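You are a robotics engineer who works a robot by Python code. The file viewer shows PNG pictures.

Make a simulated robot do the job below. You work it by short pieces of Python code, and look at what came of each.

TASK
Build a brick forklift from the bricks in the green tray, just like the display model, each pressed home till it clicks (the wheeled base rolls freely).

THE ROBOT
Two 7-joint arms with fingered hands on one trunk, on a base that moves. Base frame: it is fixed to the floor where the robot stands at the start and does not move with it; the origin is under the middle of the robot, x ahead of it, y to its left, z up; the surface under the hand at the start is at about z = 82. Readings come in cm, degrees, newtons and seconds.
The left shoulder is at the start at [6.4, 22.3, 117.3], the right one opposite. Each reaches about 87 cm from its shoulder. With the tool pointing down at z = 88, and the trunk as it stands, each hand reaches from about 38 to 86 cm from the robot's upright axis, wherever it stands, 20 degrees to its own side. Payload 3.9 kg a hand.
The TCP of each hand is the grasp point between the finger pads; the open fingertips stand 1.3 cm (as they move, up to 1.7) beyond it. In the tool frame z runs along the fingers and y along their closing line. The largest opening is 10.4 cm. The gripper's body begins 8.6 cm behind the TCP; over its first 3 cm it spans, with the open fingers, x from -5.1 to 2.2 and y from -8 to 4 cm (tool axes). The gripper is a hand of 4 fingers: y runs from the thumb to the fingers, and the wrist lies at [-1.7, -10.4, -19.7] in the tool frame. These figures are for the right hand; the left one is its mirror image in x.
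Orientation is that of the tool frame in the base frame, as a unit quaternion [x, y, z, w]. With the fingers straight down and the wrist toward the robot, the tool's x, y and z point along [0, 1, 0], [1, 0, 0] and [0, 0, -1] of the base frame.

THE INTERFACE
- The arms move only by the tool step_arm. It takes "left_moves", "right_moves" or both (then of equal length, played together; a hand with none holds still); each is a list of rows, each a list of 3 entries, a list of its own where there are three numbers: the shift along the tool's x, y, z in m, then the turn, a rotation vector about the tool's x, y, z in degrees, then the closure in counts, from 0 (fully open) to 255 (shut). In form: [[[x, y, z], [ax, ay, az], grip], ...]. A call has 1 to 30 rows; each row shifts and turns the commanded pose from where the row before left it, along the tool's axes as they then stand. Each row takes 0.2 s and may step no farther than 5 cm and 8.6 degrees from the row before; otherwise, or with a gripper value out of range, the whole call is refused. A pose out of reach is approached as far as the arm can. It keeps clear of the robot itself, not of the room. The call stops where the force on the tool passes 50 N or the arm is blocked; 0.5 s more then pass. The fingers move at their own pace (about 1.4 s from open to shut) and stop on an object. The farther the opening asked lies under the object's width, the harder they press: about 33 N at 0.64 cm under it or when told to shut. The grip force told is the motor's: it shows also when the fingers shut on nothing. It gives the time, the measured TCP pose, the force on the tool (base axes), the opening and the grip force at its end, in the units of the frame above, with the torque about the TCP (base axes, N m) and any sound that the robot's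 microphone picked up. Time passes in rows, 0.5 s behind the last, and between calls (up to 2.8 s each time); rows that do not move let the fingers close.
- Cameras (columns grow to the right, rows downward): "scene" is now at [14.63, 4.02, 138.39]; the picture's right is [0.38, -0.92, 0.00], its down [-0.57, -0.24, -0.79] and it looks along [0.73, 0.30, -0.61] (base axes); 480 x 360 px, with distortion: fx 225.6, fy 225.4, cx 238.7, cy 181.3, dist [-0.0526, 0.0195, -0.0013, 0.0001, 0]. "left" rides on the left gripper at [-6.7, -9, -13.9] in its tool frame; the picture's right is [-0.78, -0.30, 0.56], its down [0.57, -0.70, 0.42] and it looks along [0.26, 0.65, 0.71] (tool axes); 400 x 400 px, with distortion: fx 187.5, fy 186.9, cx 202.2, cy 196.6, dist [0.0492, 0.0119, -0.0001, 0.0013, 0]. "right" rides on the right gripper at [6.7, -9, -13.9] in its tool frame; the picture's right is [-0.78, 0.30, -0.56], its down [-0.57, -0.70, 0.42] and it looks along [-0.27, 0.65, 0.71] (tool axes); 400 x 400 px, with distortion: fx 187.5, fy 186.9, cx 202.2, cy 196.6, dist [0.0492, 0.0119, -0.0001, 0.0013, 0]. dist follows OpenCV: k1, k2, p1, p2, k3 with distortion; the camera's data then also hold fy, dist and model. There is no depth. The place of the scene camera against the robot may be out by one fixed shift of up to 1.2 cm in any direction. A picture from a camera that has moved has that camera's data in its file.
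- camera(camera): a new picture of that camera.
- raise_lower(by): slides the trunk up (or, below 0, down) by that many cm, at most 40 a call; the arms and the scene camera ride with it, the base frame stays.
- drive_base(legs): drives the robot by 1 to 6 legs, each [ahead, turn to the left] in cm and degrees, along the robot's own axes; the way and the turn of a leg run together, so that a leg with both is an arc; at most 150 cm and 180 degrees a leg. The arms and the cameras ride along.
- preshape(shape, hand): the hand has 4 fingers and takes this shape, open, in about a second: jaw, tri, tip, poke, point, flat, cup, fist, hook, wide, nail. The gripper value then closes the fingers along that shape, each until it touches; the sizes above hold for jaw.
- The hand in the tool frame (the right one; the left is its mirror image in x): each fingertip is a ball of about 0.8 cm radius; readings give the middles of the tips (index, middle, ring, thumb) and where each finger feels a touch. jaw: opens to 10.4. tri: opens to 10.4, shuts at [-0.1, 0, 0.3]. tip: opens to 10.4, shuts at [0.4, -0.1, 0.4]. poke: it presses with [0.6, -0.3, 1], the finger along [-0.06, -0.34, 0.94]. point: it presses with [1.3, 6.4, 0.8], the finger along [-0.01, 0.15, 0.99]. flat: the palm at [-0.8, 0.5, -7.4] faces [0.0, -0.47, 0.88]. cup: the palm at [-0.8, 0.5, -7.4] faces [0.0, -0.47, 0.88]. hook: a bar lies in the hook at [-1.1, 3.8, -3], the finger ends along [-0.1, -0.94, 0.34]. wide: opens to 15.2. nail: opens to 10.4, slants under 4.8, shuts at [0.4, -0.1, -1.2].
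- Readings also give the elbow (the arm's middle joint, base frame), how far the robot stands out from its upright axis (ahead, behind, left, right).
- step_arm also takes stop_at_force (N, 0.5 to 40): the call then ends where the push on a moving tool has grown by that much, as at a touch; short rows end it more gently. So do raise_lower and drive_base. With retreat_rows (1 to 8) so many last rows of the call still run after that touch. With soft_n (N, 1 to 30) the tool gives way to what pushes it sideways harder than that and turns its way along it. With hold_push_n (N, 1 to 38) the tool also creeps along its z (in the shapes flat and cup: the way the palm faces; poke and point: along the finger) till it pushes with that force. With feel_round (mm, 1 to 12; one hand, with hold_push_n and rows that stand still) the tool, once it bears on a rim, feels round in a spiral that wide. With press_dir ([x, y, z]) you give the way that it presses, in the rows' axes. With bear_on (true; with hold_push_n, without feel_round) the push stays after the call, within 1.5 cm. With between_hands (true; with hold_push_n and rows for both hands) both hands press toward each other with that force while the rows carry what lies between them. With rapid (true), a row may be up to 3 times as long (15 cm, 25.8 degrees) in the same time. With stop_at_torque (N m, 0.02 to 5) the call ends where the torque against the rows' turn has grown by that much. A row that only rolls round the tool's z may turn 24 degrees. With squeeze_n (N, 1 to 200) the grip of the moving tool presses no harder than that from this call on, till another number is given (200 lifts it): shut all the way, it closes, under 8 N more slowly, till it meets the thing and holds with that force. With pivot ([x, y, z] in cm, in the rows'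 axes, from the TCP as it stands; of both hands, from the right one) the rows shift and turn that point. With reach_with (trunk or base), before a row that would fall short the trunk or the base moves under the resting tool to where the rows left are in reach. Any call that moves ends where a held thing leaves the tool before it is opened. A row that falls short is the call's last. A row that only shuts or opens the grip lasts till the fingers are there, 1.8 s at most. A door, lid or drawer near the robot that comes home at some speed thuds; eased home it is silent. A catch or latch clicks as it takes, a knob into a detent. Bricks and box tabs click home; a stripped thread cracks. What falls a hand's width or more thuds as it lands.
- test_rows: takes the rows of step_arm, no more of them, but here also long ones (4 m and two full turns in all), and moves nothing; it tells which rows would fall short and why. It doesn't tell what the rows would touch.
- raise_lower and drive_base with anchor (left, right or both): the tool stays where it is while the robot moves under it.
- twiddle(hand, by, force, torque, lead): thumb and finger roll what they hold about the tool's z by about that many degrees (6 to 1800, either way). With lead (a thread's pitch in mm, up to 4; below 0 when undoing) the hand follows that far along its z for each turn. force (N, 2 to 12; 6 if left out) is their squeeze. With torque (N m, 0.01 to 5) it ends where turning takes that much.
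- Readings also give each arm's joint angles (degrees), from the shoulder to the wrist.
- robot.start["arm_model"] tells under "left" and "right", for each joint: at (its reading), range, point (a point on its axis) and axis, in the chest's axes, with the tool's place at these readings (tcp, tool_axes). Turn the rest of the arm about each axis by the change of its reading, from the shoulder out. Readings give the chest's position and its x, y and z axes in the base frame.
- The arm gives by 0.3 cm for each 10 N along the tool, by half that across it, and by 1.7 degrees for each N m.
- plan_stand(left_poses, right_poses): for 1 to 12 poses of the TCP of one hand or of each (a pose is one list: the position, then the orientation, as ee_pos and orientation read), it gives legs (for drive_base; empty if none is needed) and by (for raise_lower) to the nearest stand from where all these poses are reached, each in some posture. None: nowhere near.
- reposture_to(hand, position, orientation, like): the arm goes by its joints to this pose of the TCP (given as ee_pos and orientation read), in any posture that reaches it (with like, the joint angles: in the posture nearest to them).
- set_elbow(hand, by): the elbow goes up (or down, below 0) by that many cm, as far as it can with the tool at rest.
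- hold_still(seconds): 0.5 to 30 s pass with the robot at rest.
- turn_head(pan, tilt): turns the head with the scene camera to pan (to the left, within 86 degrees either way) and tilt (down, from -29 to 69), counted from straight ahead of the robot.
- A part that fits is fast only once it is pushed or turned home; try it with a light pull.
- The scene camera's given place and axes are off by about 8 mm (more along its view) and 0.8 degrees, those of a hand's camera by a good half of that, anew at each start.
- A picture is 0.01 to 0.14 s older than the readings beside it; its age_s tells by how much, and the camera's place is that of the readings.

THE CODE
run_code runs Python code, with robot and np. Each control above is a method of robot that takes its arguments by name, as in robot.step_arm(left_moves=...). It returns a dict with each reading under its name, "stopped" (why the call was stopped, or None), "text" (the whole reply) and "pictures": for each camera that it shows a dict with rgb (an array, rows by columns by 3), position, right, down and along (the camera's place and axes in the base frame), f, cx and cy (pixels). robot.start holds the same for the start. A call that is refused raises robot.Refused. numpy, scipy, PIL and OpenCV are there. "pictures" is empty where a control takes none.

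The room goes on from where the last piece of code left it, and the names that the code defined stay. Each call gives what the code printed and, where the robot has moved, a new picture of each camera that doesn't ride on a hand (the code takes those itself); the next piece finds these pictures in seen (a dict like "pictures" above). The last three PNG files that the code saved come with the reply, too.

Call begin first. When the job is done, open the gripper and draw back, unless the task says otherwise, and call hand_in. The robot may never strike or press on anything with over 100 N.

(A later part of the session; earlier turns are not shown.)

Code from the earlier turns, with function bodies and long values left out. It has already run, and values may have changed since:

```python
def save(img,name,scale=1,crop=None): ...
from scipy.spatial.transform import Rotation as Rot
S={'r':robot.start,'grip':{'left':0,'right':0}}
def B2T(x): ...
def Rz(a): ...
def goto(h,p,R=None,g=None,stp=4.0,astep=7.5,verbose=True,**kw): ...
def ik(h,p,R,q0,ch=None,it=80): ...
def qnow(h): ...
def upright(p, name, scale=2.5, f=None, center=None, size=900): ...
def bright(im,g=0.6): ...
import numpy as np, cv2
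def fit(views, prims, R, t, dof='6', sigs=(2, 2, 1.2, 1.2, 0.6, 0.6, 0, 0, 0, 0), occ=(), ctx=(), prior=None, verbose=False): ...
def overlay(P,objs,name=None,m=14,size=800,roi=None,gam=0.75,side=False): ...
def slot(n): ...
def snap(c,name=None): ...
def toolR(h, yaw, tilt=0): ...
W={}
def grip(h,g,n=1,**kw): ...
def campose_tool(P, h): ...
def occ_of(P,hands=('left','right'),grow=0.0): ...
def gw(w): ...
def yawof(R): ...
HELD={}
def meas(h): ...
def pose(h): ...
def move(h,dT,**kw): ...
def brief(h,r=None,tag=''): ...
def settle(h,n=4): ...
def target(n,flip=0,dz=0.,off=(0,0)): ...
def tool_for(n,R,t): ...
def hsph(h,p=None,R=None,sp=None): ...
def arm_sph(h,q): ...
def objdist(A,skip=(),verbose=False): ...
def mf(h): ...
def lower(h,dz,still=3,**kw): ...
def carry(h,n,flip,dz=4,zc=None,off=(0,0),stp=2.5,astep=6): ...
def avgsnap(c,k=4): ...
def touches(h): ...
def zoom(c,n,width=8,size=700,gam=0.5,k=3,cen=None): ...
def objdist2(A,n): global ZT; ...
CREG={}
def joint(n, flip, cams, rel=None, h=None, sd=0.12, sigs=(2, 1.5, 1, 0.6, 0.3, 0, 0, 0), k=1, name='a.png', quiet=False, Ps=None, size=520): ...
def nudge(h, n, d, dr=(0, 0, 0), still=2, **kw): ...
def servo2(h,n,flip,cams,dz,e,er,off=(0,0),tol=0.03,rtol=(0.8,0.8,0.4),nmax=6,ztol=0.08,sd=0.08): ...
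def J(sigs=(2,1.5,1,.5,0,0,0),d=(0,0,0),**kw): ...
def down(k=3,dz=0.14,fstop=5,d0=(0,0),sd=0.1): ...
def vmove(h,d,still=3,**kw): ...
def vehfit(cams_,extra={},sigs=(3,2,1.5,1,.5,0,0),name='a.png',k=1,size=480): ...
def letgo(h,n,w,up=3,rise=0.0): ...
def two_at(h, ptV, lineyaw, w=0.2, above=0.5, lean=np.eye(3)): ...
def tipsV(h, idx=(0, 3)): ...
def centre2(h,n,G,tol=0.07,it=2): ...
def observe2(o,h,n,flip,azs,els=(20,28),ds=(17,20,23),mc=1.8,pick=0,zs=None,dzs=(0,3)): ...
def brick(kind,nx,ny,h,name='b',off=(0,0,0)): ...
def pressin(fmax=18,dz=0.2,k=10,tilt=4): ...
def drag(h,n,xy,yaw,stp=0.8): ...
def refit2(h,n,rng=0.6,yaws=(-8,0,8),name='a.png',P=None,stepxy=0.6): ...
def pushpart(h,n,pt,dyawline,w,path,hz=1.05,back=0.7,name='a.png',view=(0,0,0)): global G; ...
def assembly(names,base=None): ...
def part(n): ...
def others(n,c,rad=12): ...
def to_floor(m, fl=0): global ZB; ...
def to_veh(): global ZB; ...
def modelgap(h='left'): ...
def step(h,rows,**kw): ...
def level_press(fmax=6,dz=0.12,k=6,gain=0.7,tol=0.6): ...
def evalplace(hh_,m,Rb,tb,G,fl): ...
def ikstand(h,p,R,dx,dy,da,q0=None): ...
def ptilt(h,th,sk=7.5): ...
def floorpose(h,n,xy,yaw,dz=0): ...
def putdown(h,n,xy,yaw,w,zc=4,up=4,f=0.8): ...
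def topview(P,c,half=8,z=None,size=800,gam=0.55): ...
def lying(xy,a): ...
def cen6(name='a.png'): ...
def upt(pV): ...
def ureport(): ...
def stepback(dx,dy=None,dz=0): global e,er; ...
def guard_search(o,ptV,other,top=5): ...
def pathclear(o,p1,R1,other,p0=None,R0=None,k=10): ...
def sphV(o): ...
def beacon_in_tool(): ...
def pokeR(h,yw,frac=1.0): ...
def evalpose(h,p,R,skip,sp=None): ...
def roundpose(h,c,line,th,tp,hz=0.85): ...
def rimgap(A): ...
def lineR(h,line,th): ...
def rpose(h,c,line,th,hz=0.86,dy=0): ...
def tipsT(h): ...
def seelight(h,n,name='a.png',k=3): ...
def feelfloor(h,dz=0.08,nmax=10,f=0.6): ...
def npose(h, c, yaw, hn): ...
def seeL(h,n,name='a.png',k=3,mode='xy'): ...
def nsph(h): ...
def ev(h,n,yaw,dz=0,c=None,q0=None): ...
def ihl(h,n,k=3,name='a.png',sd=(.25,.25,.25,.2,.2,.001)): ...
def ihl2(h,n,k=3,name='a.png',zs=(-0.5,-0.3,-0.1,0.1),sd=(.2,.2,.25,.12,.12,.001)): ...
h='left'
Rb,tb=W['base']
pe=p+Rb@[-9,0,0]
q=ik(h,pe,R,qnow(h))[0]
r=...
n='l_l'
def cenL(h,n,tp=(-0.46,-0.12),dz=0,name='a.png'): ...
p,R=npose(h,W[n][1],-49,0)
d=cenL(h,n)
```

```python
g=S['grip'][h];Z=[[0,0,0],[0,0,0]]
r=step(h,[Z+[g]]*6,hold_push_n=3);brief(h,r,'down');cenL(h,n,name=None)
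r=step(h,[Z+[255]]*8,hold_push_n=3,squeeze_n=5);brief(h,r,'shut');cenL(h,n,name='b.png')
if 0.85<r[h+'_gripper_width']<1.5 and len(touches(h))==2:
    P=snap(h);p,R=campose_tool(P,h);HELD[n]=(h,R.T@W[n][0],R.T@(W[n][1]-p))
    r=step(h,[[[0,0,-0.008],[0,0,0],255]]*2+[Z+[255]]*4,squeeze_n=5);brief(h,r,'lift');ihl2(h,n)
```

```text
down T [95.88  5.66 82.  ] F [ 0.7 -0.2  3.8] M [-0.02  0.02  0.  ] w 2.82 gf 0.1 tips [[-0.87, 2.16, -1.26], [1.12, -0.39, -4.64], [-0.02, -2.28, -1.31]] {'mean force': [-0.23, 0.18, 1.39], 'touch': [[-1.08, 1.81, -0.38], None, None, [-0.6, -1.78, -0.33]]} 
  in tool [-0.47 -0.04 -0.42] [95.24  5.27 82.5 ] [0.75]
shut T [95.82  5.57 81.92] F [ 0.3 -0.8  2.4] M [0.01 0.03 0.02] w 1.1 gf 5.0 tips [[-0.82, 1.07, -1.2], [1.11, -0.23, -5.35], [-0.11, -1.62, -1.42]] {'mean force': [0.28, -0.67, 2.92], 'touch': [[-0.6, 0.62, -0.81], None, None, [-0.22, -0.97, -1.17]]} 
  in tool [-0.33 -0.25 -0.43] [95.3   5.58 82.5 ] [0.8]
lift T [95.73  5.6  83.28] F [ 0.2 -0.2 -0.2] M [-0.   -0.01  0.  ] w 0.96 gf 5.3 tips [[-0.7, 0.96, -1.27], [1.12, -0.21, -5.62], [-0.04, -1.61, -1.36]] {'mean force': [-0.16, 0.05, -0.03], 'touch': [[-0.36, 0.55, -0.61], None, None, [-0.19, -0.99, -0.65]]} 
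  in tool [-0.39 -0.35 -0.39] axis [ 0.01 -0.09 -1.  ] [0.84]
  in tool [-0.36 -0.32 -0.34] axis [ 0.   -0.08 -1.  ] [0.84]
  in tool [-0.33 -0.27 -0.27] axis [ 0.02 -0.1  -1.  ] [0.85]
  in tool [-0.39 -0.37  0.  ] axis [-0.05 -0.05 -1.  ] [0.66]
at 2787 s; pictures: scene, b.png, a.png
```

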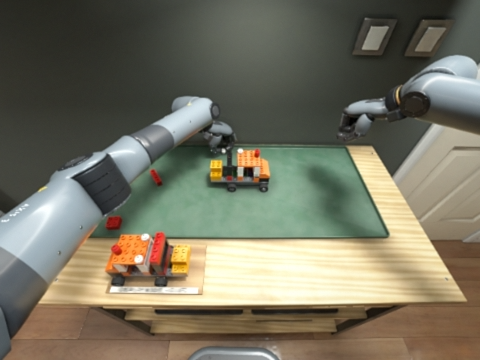

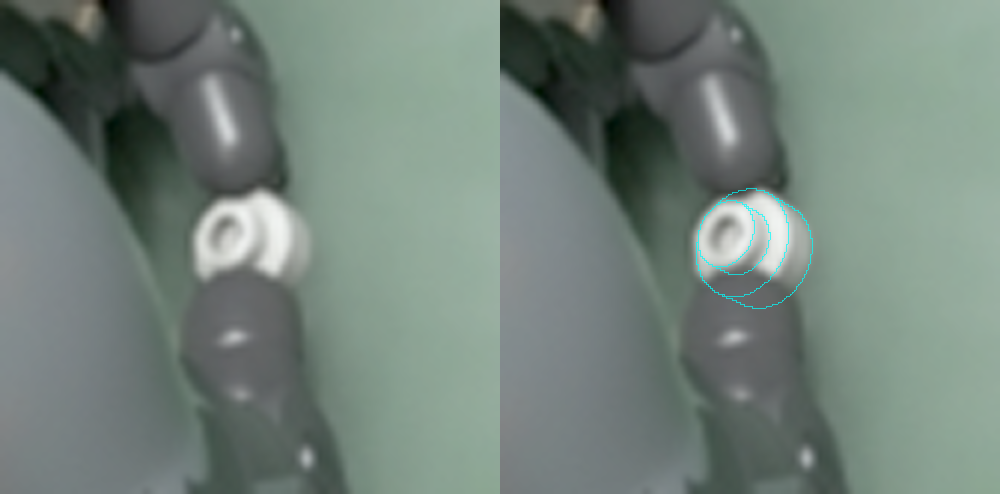

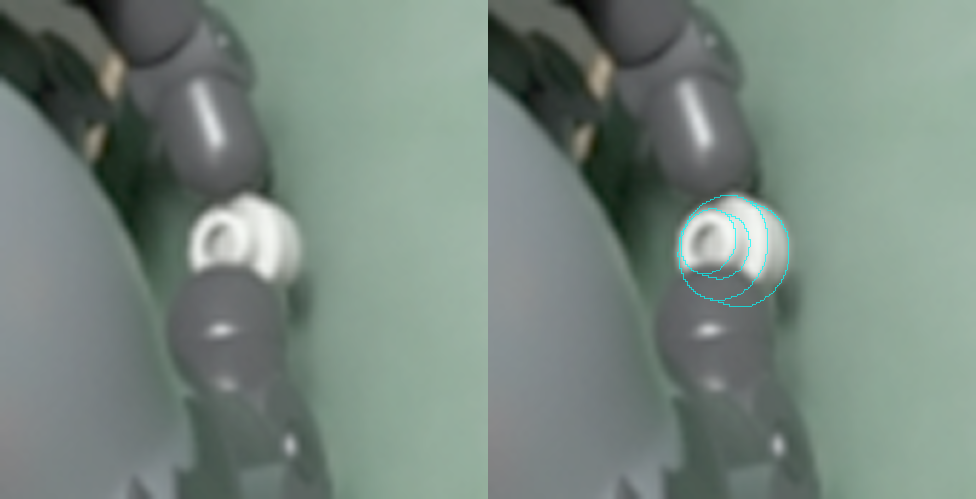

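```python
flip=-28-yawof(W['base'][0])
p,R=tool_for(n,*target(n,flip,0));A=hsph(h,p,R);far=np.linalg.norm(A[:,:3]-p,axis=1)>3.2
print(B2T(p),objdist2(A[far],n),ik(h,p,R,qnow(h)))
carry(h,n,flip,dz=2.8,zc=97,stp=2.0,astep=5);ihl2(h,n,zs=(-0.3,-0.2),name=None)
O=observe2('right',h,n,flip,(-125,-135,-145),els=(12,18),ds=(16,18,20),zs=0.5)
cams=['right','left'];vehfit(cams,name='b.png')
e,er=joint(n,flip,cams,h=h,sd=0.3,name='a.png');brief(h)
```

```text
[80.18 -0.41 92.43] (-0.12, 'base') (array([ 63.62,  41.28, -64.54, 102.82,  51.57, -69.58,  46.49]), np.float64(1.1412277703854719e-14), np.float64(41.179968006350194))
carry to [80.18 -0.41 95.23] yaw -28 [ 67.  43. -65. 104.  55. -71.  47.] 0.0 40
  to other arm 18.1
 T [80.09 -0.4  95.12] F [-0.3 -0.2  0.8] M [-0.02 -0.03 -0.01] w 0.9 gf 4.8 tips [[-0.7, 0.96, -1.27], [1.12, -0.21, -5.62], [-0.11, -1.67, -1.26]] {'mean force': [-0.1, -0.2, 0.0], 'touch': [[-0.38, 0.51, -0.59], None, None, [-0.16, -1.22, -0.47]]} 
  in tool [-0.4  -0.38 -0.32] axis [ 0.  -0.1 -1. ] [0.76]
  in tool [-0.39 -0.38 -0.3 ] axis [-0.02 -0.07 -1.  ] [0.76]
[ 84.1 -12.1  92.3] (-145, 12, 16, 0.5, -0.45) hand 4.5 obj 2.5 [ 34.  58. -59. 110. -19. -40.  74.] 34
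[ 82.5 -13.2  92.7] (-145, 12, 18, 0.5, -0.45) hand 5.7 obj 3.7 [ 32.  62. -58. 114. -20. -40.  76.] 30
[ 84.1 -12.1  92.7] (-145, 18, 16, 0.5, -0.45) hand 4.2 obj 2.5 [ 41.  61. -64. 113.  -7. -44.  69.] 31
obs [ 84.16 -12.08  92.21] elbow [ 43.86 -44.82 107.9 ]
  veh right [82.21 -2.81 85.68] yaw 91.3 [0.65]
  veh left [82.3  -2.88 85.68] yaw 91.5 [0.69]
  err [-0.2   0.14  2.85] rot [-5.4  4.9  0. ] sd [0.02 0.02 0.02] | veh [ 0.06 -0.09] ih [-0.43 -0.22 -0.32] chg [-0.02  0.16 -0.  ] sc [[0.67, 0.78], [0.71, 0.74]]
 T [80.09 -0.4  95.13] F [-0.2  0.2 -0.4] M [ 0.02 -0.03 -0.01] w 0.86 gf 5.2 tips [[-0.7, 0.96, -1.27], [1.12, -0.21, -5.62], [-0.02, -1.63, -1.26]] {'mean force': [0.05, -0.14, 0.18], 'touch': [[-0.39, 0.48, -0.58], None, None, [-0.21, -1.11, -0.41]]}
at 2800 s; pictures: scene, b.png, a.png
```

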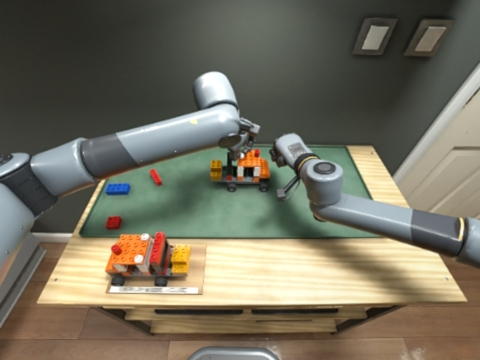

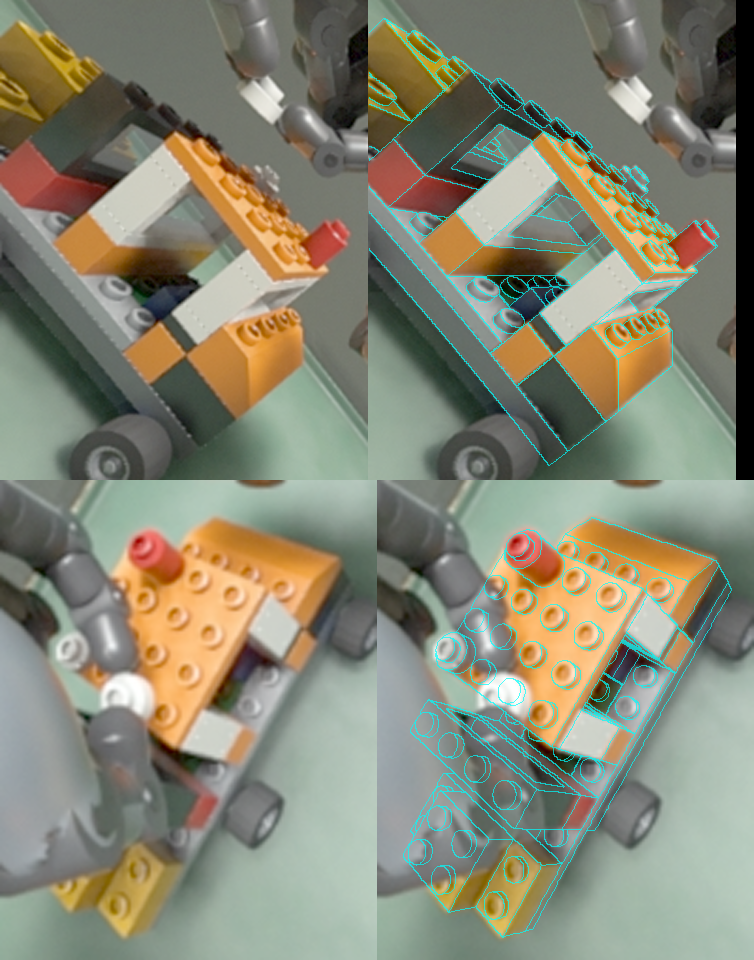

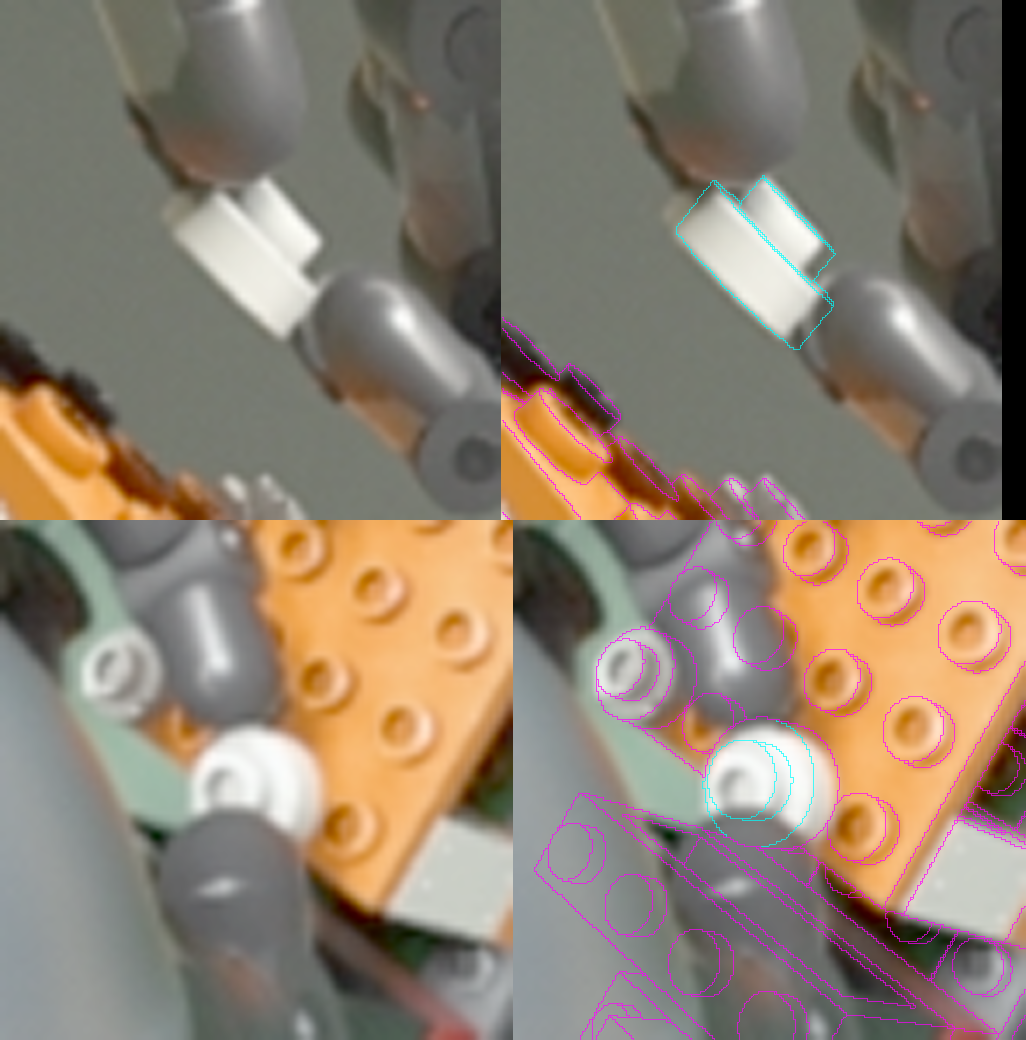

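```python
settle(h,3);brief(h)
S['rel']=(Rz(flip),S['rel'][1]+[0.08,0.08,0])
e,er=J(sigs=(3,2,1.5,1,.5,0,0,0),sd=0.3,name='a.png')
print(np.degrees(Rot.from_matrix(pose(h)[1]@toolR(h,-28).T).as_rotvec()))
save(zoom('right',n,width=10,size=700,cen=target(n)[1]+[0,0,1.5]),'b.png')
```

```text
T [80.1  -0.39 95.13] F [0.2 0.  0.1] M [ 0.03 -0.01 -0.01] w 0.86 gf 5.2 tips [[-0.7, 0.96, -1.27], [1.12, -0.21, -5.62], [-0.02, -1.63, -1.26]] {'mean force': [-0.13, -0.1, -0.13], 'touch': [[-0.41, 0.49, -0.56], None, None, [-0.21, -1.12, -0.49]]} 
  err [-0.24  0.5   2.84] rot [-3.9  5.   0. ] sd [0.03 0.05 0.01] | veh [-0.01 -0.  ] ih [-0.38  0.25  0.01] chg [0.05 0.48 0.33] sc [[0.67, 0.84], [0.47, 0.58]]
[1.64 5.42 0.03]
at 2801 s; pictures: scene, a.png, b.png
```

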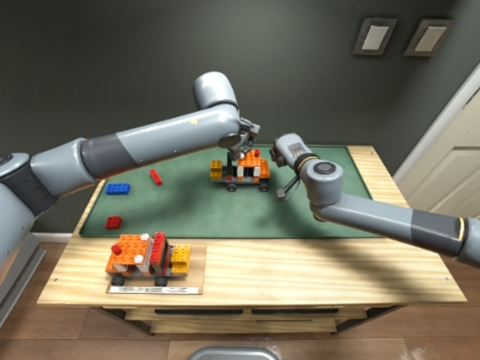

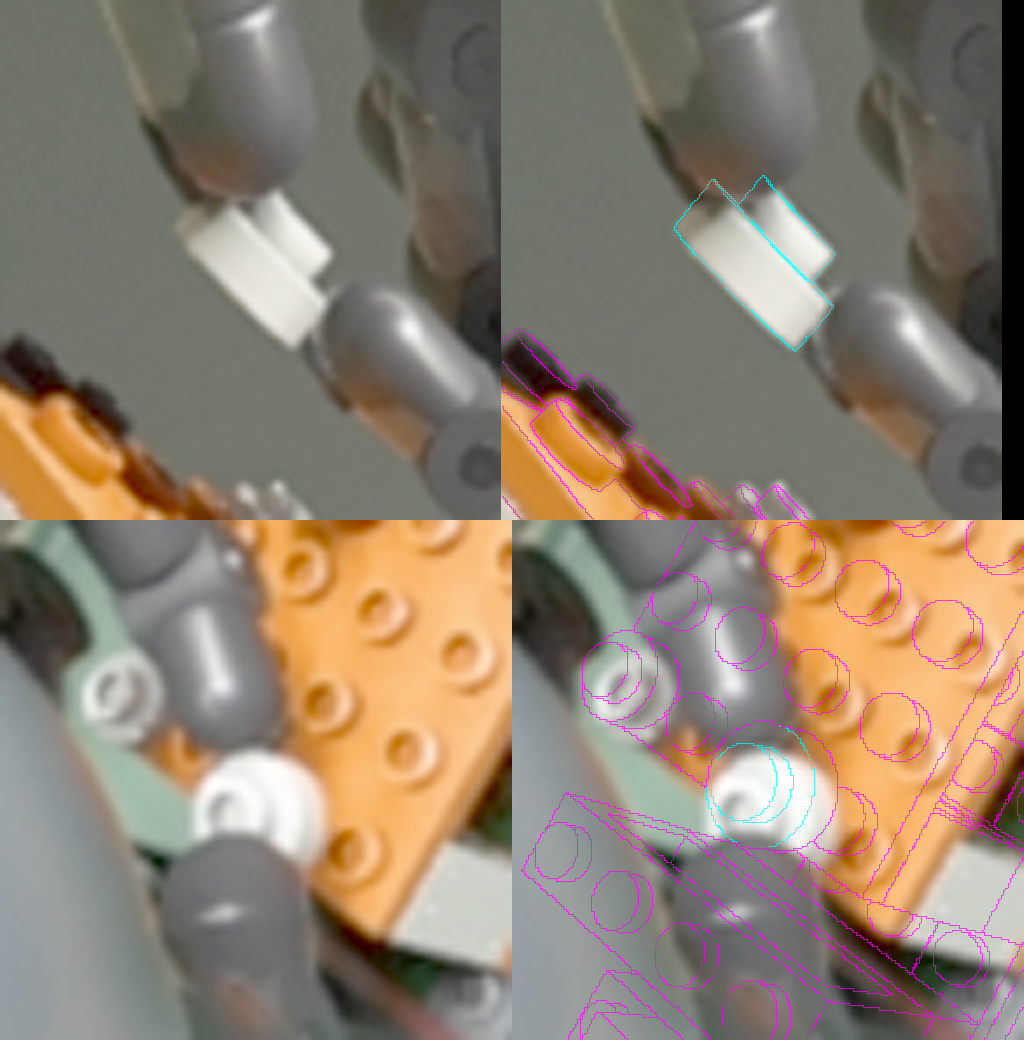

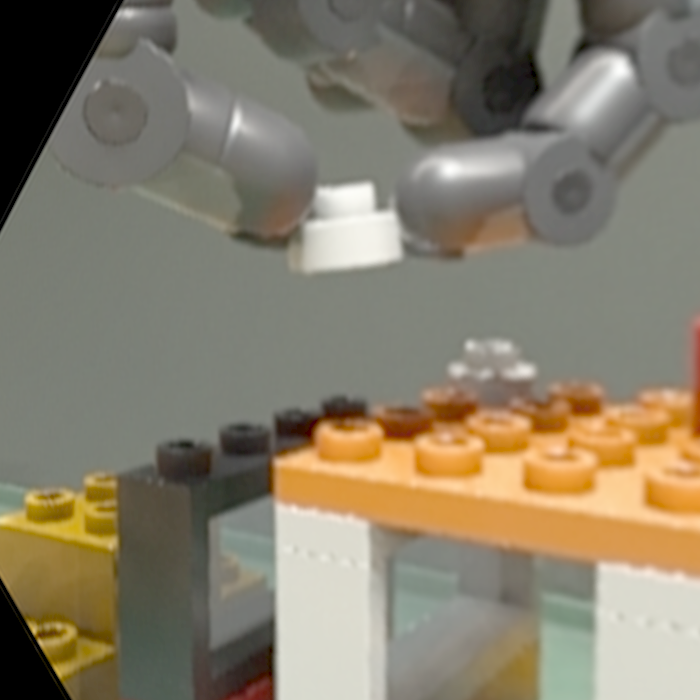

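```python
vehfit(cams,name=None);ihl2(h,n,zs=(-0.3,),name=None)
p,R=meas(h);Rb,tb=W['base']
rel0=(Rot.from_rotvec(np.radians([-4,4,0])).as_matrix()@Rz(flip),slot(n)+[-0.13,0.16,2.85])
e,er=joint(n,flip,cams,rel=rel0,h=h,sd=0.1,sigs=(1,.5,0,0,0),name='b.png')
if abs(e[0])<0.4 and abs(e[1])<0.35: e,er=servo2(h,n,flip,cams,1.1,e,er,rtol=(15,15,30),nmax=2,tol=0.06);brief(h)
```

```text
veh right [82.21 -2.82 85.68] yaw 91.3 [0.65]
  veh left [82.31 -2.89 85.68] yaw 91.5 [0.69]
  in tool [-0.36 -0.38 -0.31] axis [ 0.02 -0.09 -1.  ] [0.77]
  err [-0.17 -0.07  2.84] rot [-3.9  4.4  0. ] sd [0.02 0.03 0.02] | veh [ 0.06 -0.09] ih [-0.37 -0.4  -0.36] chg [-0.01 -0.02 -0.05] sc [[0.68, 0.77], [0.46, 0.77]]
  err [0.02 0.06 1.12] rot [-3.3  4.4  0. ] sd [0.02 0.02 0.01] | veh [0. 0.] ih [-0.3  -0.28 -0.21] chg [0.06 0.12 0.15] sc [[0.67, 0.77], [0.54, 0.83]]
 T [79.97 -0.31 93.48] F [ 0.1 -0.1 -0.4] M [-0.01  0.01  0.  ] w 0.86 gf 5.5 tips [[-0.7, 0.96, -1.27], [1.12, -0.21, -5.62], [-0.02, -1.63, -1.26]] {'mean force': [0.23, -0.12, -0.27], 'touch': [[-0.46, 0.49, -0.46], None, None, [-0.12, -1.08, -0.49]]}
at 2802 s; pictures: scene, b.png, a.png
```

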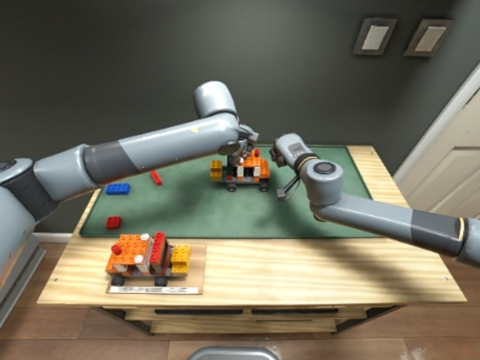

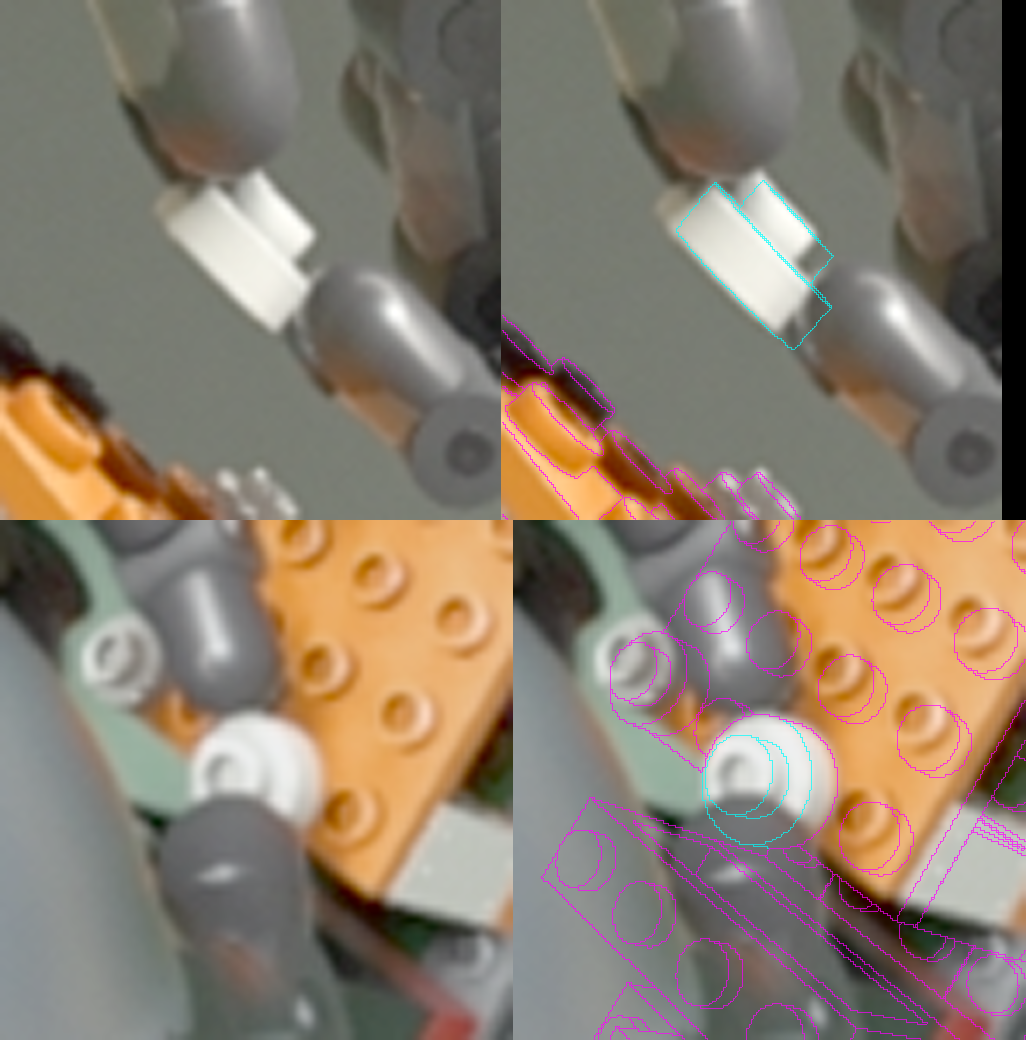

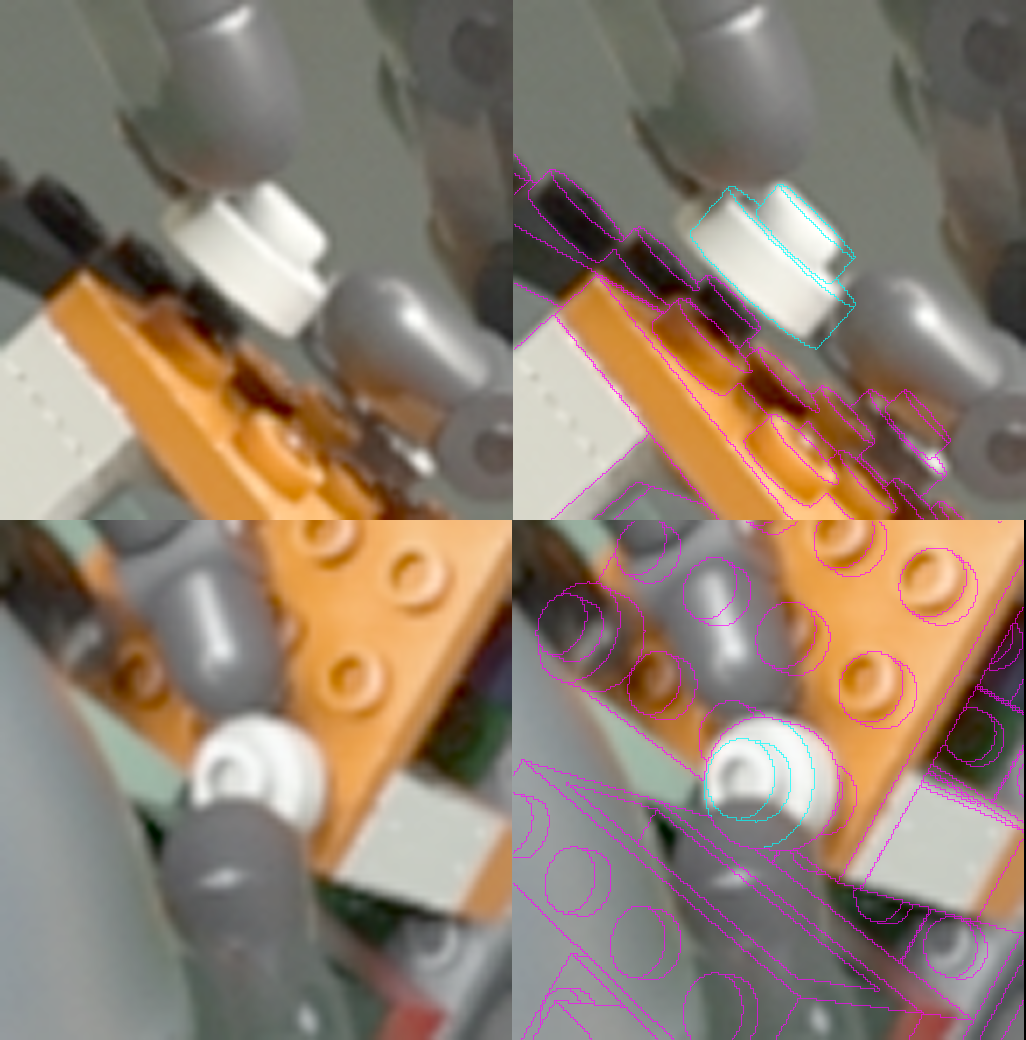

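```python
import copy
vehfit(cams,name=None);sv=(W['base'],HELD[n],S['rel']);res=[]
for dx,dy in ((0.08,0.08),(0.16,0.16),(0.08,0.25),(0.2,0.3)):
    W['base'],HELD[n],S['rel']=sv;CREG.clear()
    e,er=joint(n,flip,cams,rel=(sv[2][0],slot(n)+[dx,dy,1.12]),h=h,sd=0.3,sigs=(1.5,1,.5,0,0,0),name='a.png')
P=avgsnap('right',4);cen=target(n)[1]+[0,0,0.9];sz=800;wd=5
im=bright(upright(P,None,center=cen,size=sz,f=sz*np.linalg.norm(cen-P['position'])/wd),0.45).copy()
for x in range(0,sz,80): im[::6,x]=(0,255,255)
save(im,'b.png')
```

```text
veh right [82.21 -2.83 85.68] yaw 91.3 [0.65]
  veh left [82.37 -2.82 85.68] yaw 91.5 [0.69]
  err [0.06 0.24 1.11] rot [-4.   5.2  0. ] sd [0.02 0.02 0.01] | veh [ 0.06 -0.09] ih [-0.32 -0.31 -0.26] chg [-0.02 -0.03 -0.05] sc [[0.67, 0.85], [0.69, 0.83]]
  err [0.08 0.25 1.11] rot [-3.4  4.7  0. ] sd [0.02 0.02 0.01] | veh [ 0.06 -0.09] ih [-0.31 -0.31 -0.25] chg [-0.01 -0.03 -0.04] sc [[0.67, 0.85], [0.69, 0.83]]
  err [0.08 0.24 1.11] rot [-3.5  4.6  0. ] sd [0.02 0.02 0.01] | veh [ 0.06 -0.09] ih [-0.31 -0.31 -0.25] chg [-0.01 -0.03 -0.04] sc [[0.67, 0.85], [0.69, 0.83]]
  err [0.08 0.24 1.11] rot [-3.7  4.6  0. ] sd [0.02 0.02 0.01] | veh [ 0.06 -0.09] ih [-0.31 -0.31 -0.25] chg [-0.01 -0.03 -0.04] sc [[0.67, 0.85], [0.69, 0.83]]
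at 2802 s; pictures: a.png, b.png
```

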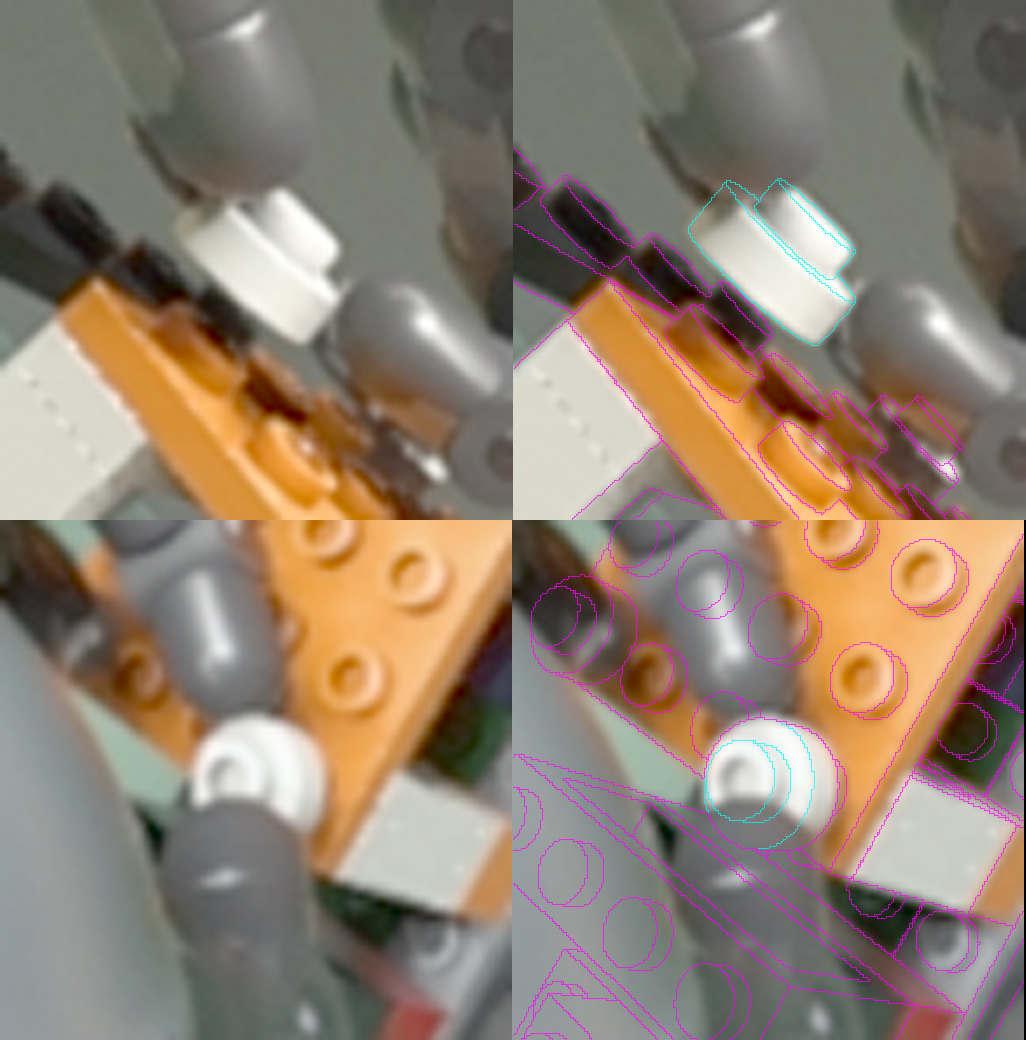

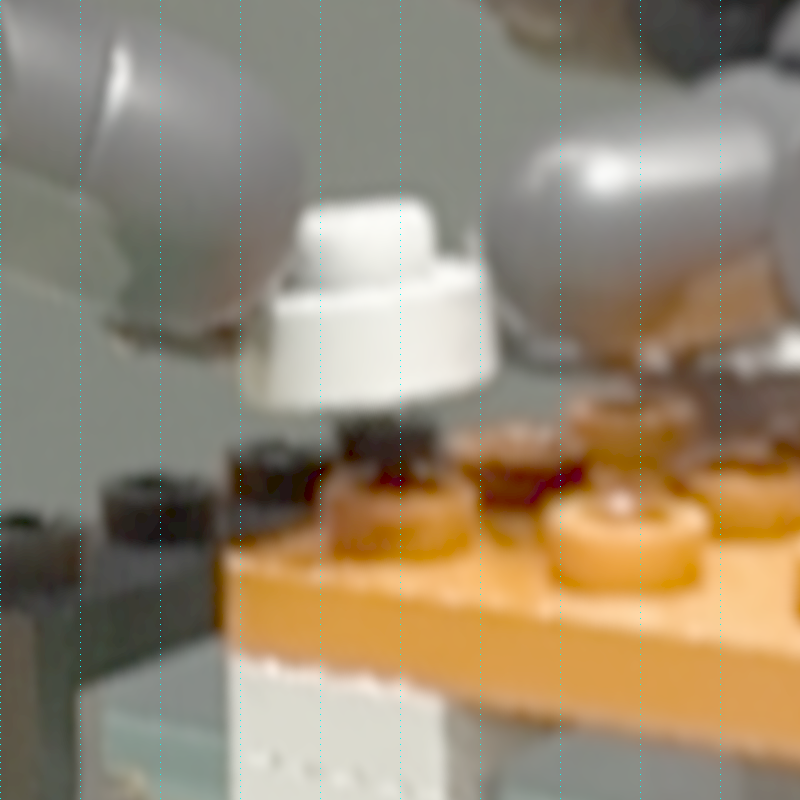

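```python
dr=-er*0.4*[1,1,0];d=np.array([0,0,0.62])-e
r=nudge(h,n,d*0.95,dr,still=3);S['rel']=(Rot.from_rotvec(np.radians(dr)).as_matrix()@S['rel'][0],S['rel'][1]+d*0.95);CREG.clear()
e,er=J(sigs=(1.5,1,.5,0,0,0),sd=0.3)
e,er=servo2(h,n,flip,cams,0.56,e,er,rtol=(15,15,30),nmax=4,tol=0.03,sd=0.15);brief(h)
```

```text
err [0.04 0.08 0.67] rot [-2.7  4.8  0. ] sd [0.01 0.02 0.01] | veh [-0.01 -0.  ] ih [-0.32 -0.28 -0.24] chg [-0.01  0.03  0.01] sc [[0.66, 0.83], [0.69, 0.85]]
  err [-0.11  0.03  0.57] rot [-0.9  3.1  0. ] sd [0.01 0.02 0.01] | veh [0.01 0.  ] ih [-0.33 -0.25 -0.18] chg [-0.01  0.03  0.06] sc [[0.67, 0.85], [0.69, 0.87]]
  err [-0.02 -0.04  0.52] rot [-1.4  2.   0. ] sd [0.02 0.02 0.01] | veh [-0.  0.] ih [-0.35 -0.23 -0.19] chg [-0.02  0.02 -0.01] sc [[0.67, 0.8], [0.69, 0.86]]
  err [-0.05 -0.04  0.53] rot [-1.6  2.4  0. ] sd [0.02 0.02 0.01] | veh [ 0. -0.] ih [-0.36 -0.22 -0.19] chg [-0.01  0.01  0.  ] sc [[0.67, 0.82], [0.69, 0.87]]
  err [ 0.02 -0.    0.6 ] rot [-1.2  3.6  0. ] sd [0.02 0.02 0.01] | veh [0. 0.] ih [-0.39 -0.2  -0.2 ] chg [-0.03  0.02 -0.01] sc [[0.67, 0.82], [0.69, 0.85]]
 T [80.24 -0.13 93.16] F [ 0.2  0.5 -0.2] M [-0.03 -0.01  0.  ] w 0.84 gf 4.7 tips [[-0.82, 0.93, -1.08], [1.12, -0.21, -5.62], [-0.11, -1.47, -1.36]] {'mean force': [0.0, -0.09, 0.38], 'touch': [[-0.45, 0.55, -0.45], None, None, [-0.18, -1.0, -0.48]]}
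at 2806 s; pictures: scene, a.png
```

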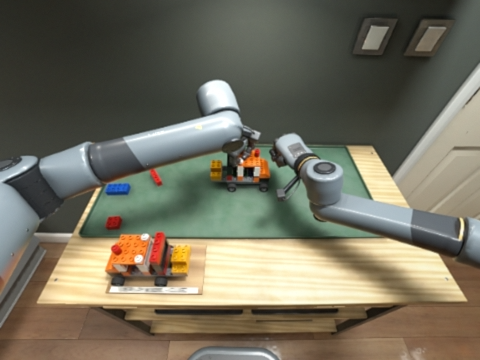

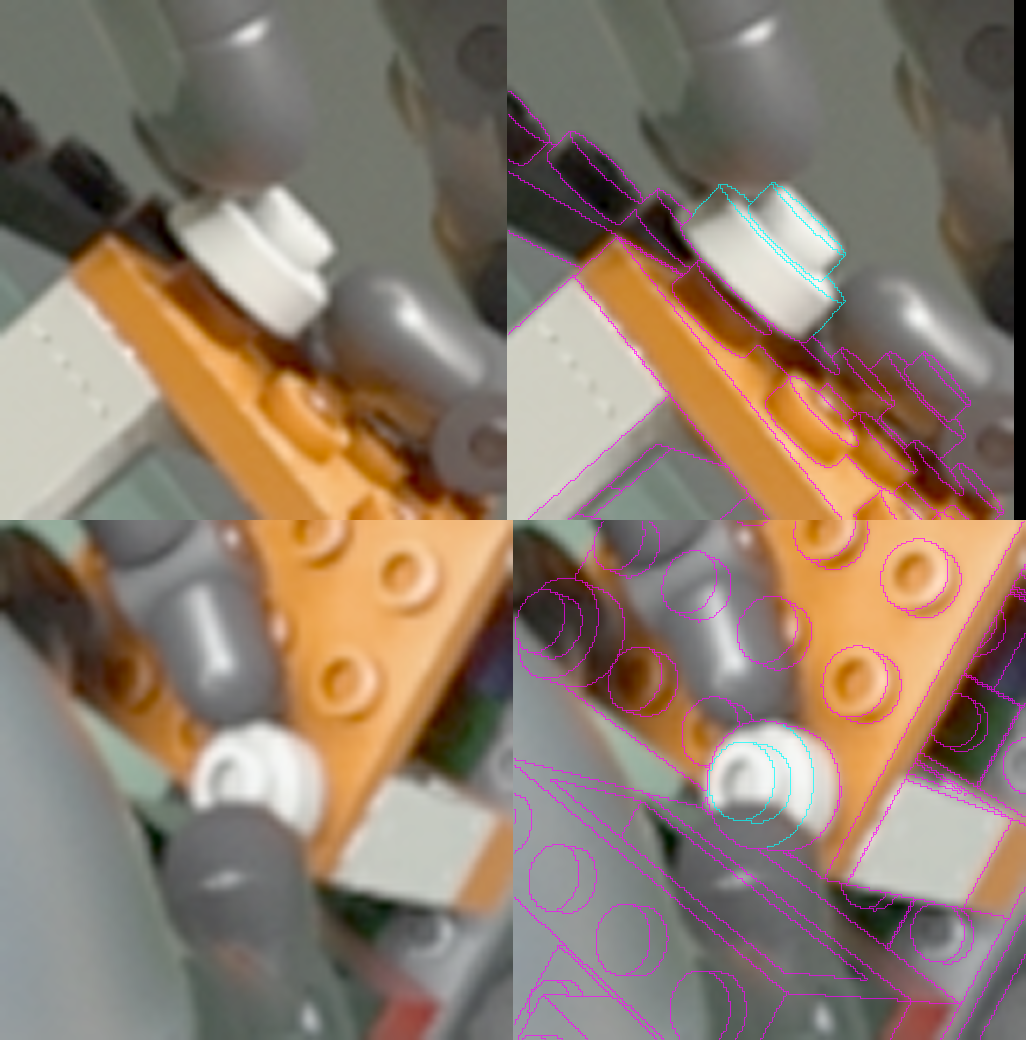

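```python
e,er=down(4,0.11,1.3,sd=0.15);brief(h)
```

```text
F [-0.2 -0.2  0.1] w 0.84 touch z [-0.5, -0.48]   err [ 0.03 -0.    0.47] rot [-0.9  3.3  0. ] sd [0.02 0.02 0.01] | veh [-0. -0.] ih [-0.37 -0.22 -0.2 ] chg [ 0.02 -0.02  0.  ] sc [[0.68, 0.84], [0.69, 0.87]]
 F [-0.1 -0.3  0.8] w 0.84 touch z [-0.54, -0.49]   err [0.06 0.   0.4 ] rot [ 0.3  2.7 -0. ] sd [0.01 0.02 0.01] | veh [-0. -0.] ih [-0.36 -0.25 -0.19] chg [ 0.01 -0.03  0.  ] sc [[0.67, 0.84], [0.69, 0.88]]
 F [-0. -0.  1.] w 0.93 touch z [-0.64, -0.58]   err [ 0.   -0.01  0.33] rot [-2.1  2.5  0. ] sd [0.02 0.02 0.01] | veh [0.11 0.03] ih [-0.28 -0.26 -0.21] chg [ 0.08 -0.01 -0.02] sc [[0.68, 0.82], [0.69, 0.84]]
 F [0.1 0.2 2.3] w 0.97 touch z [-0.6, -0.41]   err [ 0.01 -0.02  0.32] rot [-2.2  3.1  0. ] sd [0.02 0.02 0.01] | veh [-0.02 -0.  ] ih [-0.28 -0.27 -0.23] chg [ 0.   -0.01 -0.02] sc [[0.68, 0.82], [0.69, 0.84]]
 T [80.17 -0.3  92.7 ] F [-0.4  0.5  2.1] M [-0.    0.05  0.02] w 0.97 gf 5.1 tips [[-0.81, 1.04, -1.25], [1.12, -0.21, -5.62], [0.06, -1.59, -1.23]] {'mean force': [-0.24, 0.03, 2.28], 'touch': [[-0.4, 0.62, -0.6], None, None, [-0.1, -0.97, -0.41]]}
at 2811 s; pictures: scene, a.png
```

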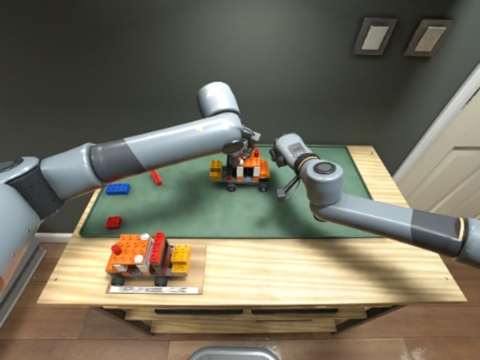

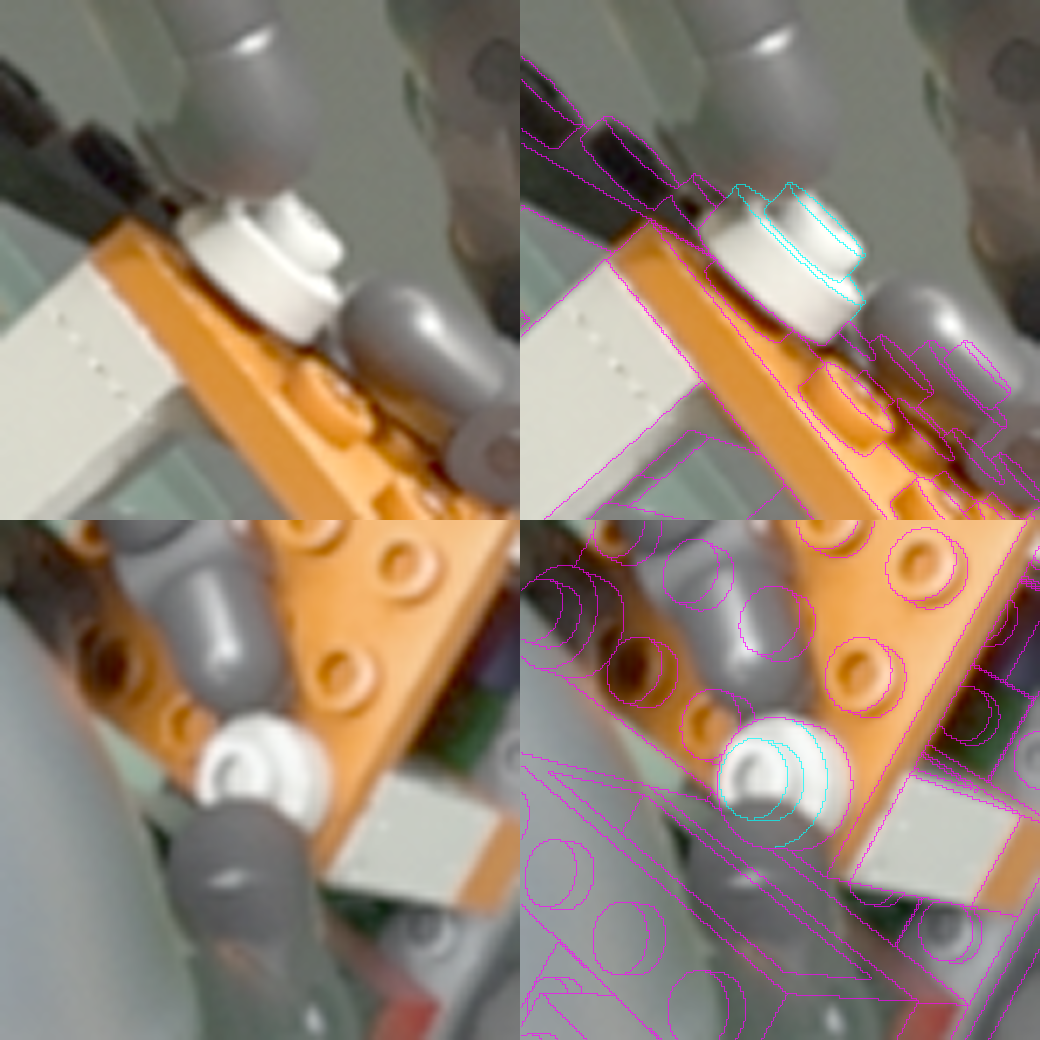

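```python
e,er=down(4,0.1,5.5,sd=0.1);brief(h)
```

```text
F [-0.3 -0.   4.1] w 0.98 touch z [-0.57, -0.51]   err [ 0.01 -0.01  0.31] rot [-2.6  4.4  0. ] sd [0.01 0.02 0.01] | veh [ 0.05 -0.  ] ih [-0.28 -0.3  -0.25] chg [-0.   -0.03 -0.03] sc [[0.67, 0.79], [0.69, 0.85]]
 F [-0.3 -0.2  5.9] w 0.92 touch z [-0.52, -0.48]   err [ 0.   -0.01  0.3 ] rot [-1.6  3.   0. ] sd [0.02 0.02 0.01] | veh [-0.05  0.  ] ih [-0.3  -0.31 -0.21] chg [-0.01 -0.01  0.04] sc [[0.67, 0.77], [0.69, 0.84]]
 T [80.23 -0.39 92.85] F [0.1 0.2 5.7] M [-0.03 -0.06 -0.03] w 0.92 gf 5.4 tips [[-0.81, 1.04, -1.25], [1.12, -0.21, -5.62], [0.06, -1.59, -1.23]] {'mean force': [0.29, -0.25, 5.88], 'touch': [[-0.64, 0.88, -0.52], None, None, [-0.05, -1.12, -0.48]]}
at 2813 s; pictures: scene, a.png
```

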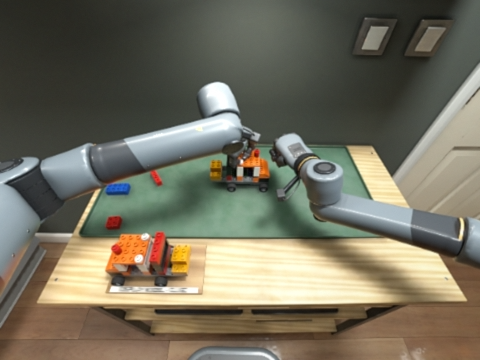

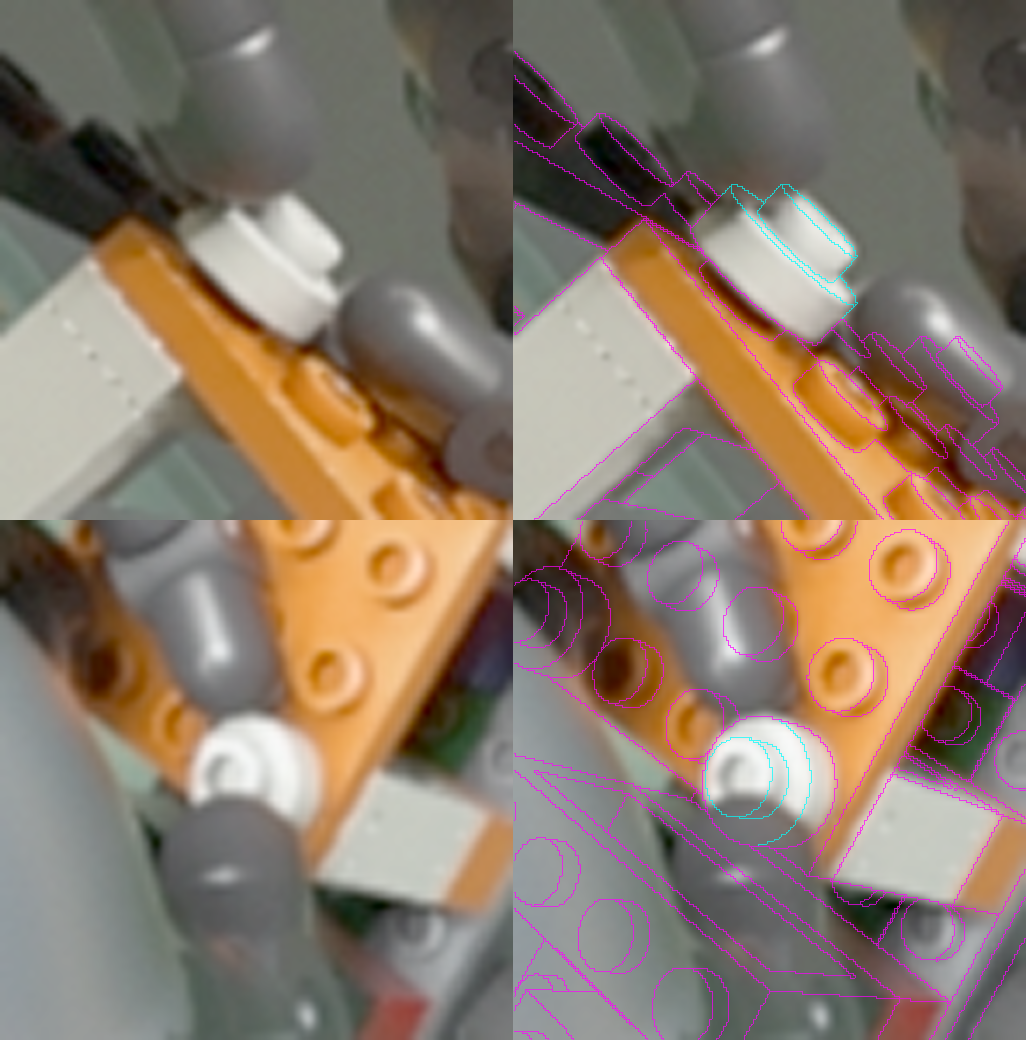

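```python
for i in range(5):
    F=mf(h)[2]
    if F<1.7: break
    lower(h,-min(0.15,(F-1.0)*0.045),still=4);print(mf(h),touches(h))
e,er=J(sigs=(1,.5,0,0,0),sd=0.1)
if e[2]<0.37:
    r=grip(h,gw(1.7),3,squeeze_n=3);r=settle(h,3);brief(h,r)
    e,er=J(sigs=(1.5,1,.5,0,0,0),sd=0.4)
```

```text
[-0.14 -0.06  4.34] [[-0.62, 0.95, -0.52], [-0.13, -1.18, -0.52]]
[-0.01 -0.31  3.19] [[-0.58, 0.78, -0.54], [-0.1, -1.05, -0.47]]
[-0.1  -0.16  1.01] [[-0.52, 0.78, -0.52], [-0.04, -1.01, -0.51]]
  err [-0.01 -0.02  0.33] rot [-0.5  0.4  0. ] sd [0.01 0.02 0.01] | veh [ 0.02 -0.  ] ih [-0.32 -0.28 -0.18] chg [-0.02  0.03  0.03] sc [[0.67, 0.8], [0.69, 0.86]]
 T [80.24 -0.09 92.79] F [ 0.1 -0.3  1.3] M [-0.   -0.03  0.01] w 1.65 gf 0.2 tips [[-0.9, 1.43, -1.07], [1.12, -0.21, -5.62], [-0.05, -1.85, -1.29]] {'mean force': [-0.79, -0.57, 1.59], 'touch': [[-0.81, 1.83, -0.54], None, None, None]} 
  err [0.21 0.09 0.36] rot [ 1.8  1.5 -0. ] sd [0.05 0.06 0.04] | veh [-0.1  -0.04] ih [-0.48 -0.37 -0.25] chg [-0.16 -0.09 -0.07] sc [[0.46, 0.43], [0.53, 0.53]]
at 2818 s; pictures: scene, a.png
```

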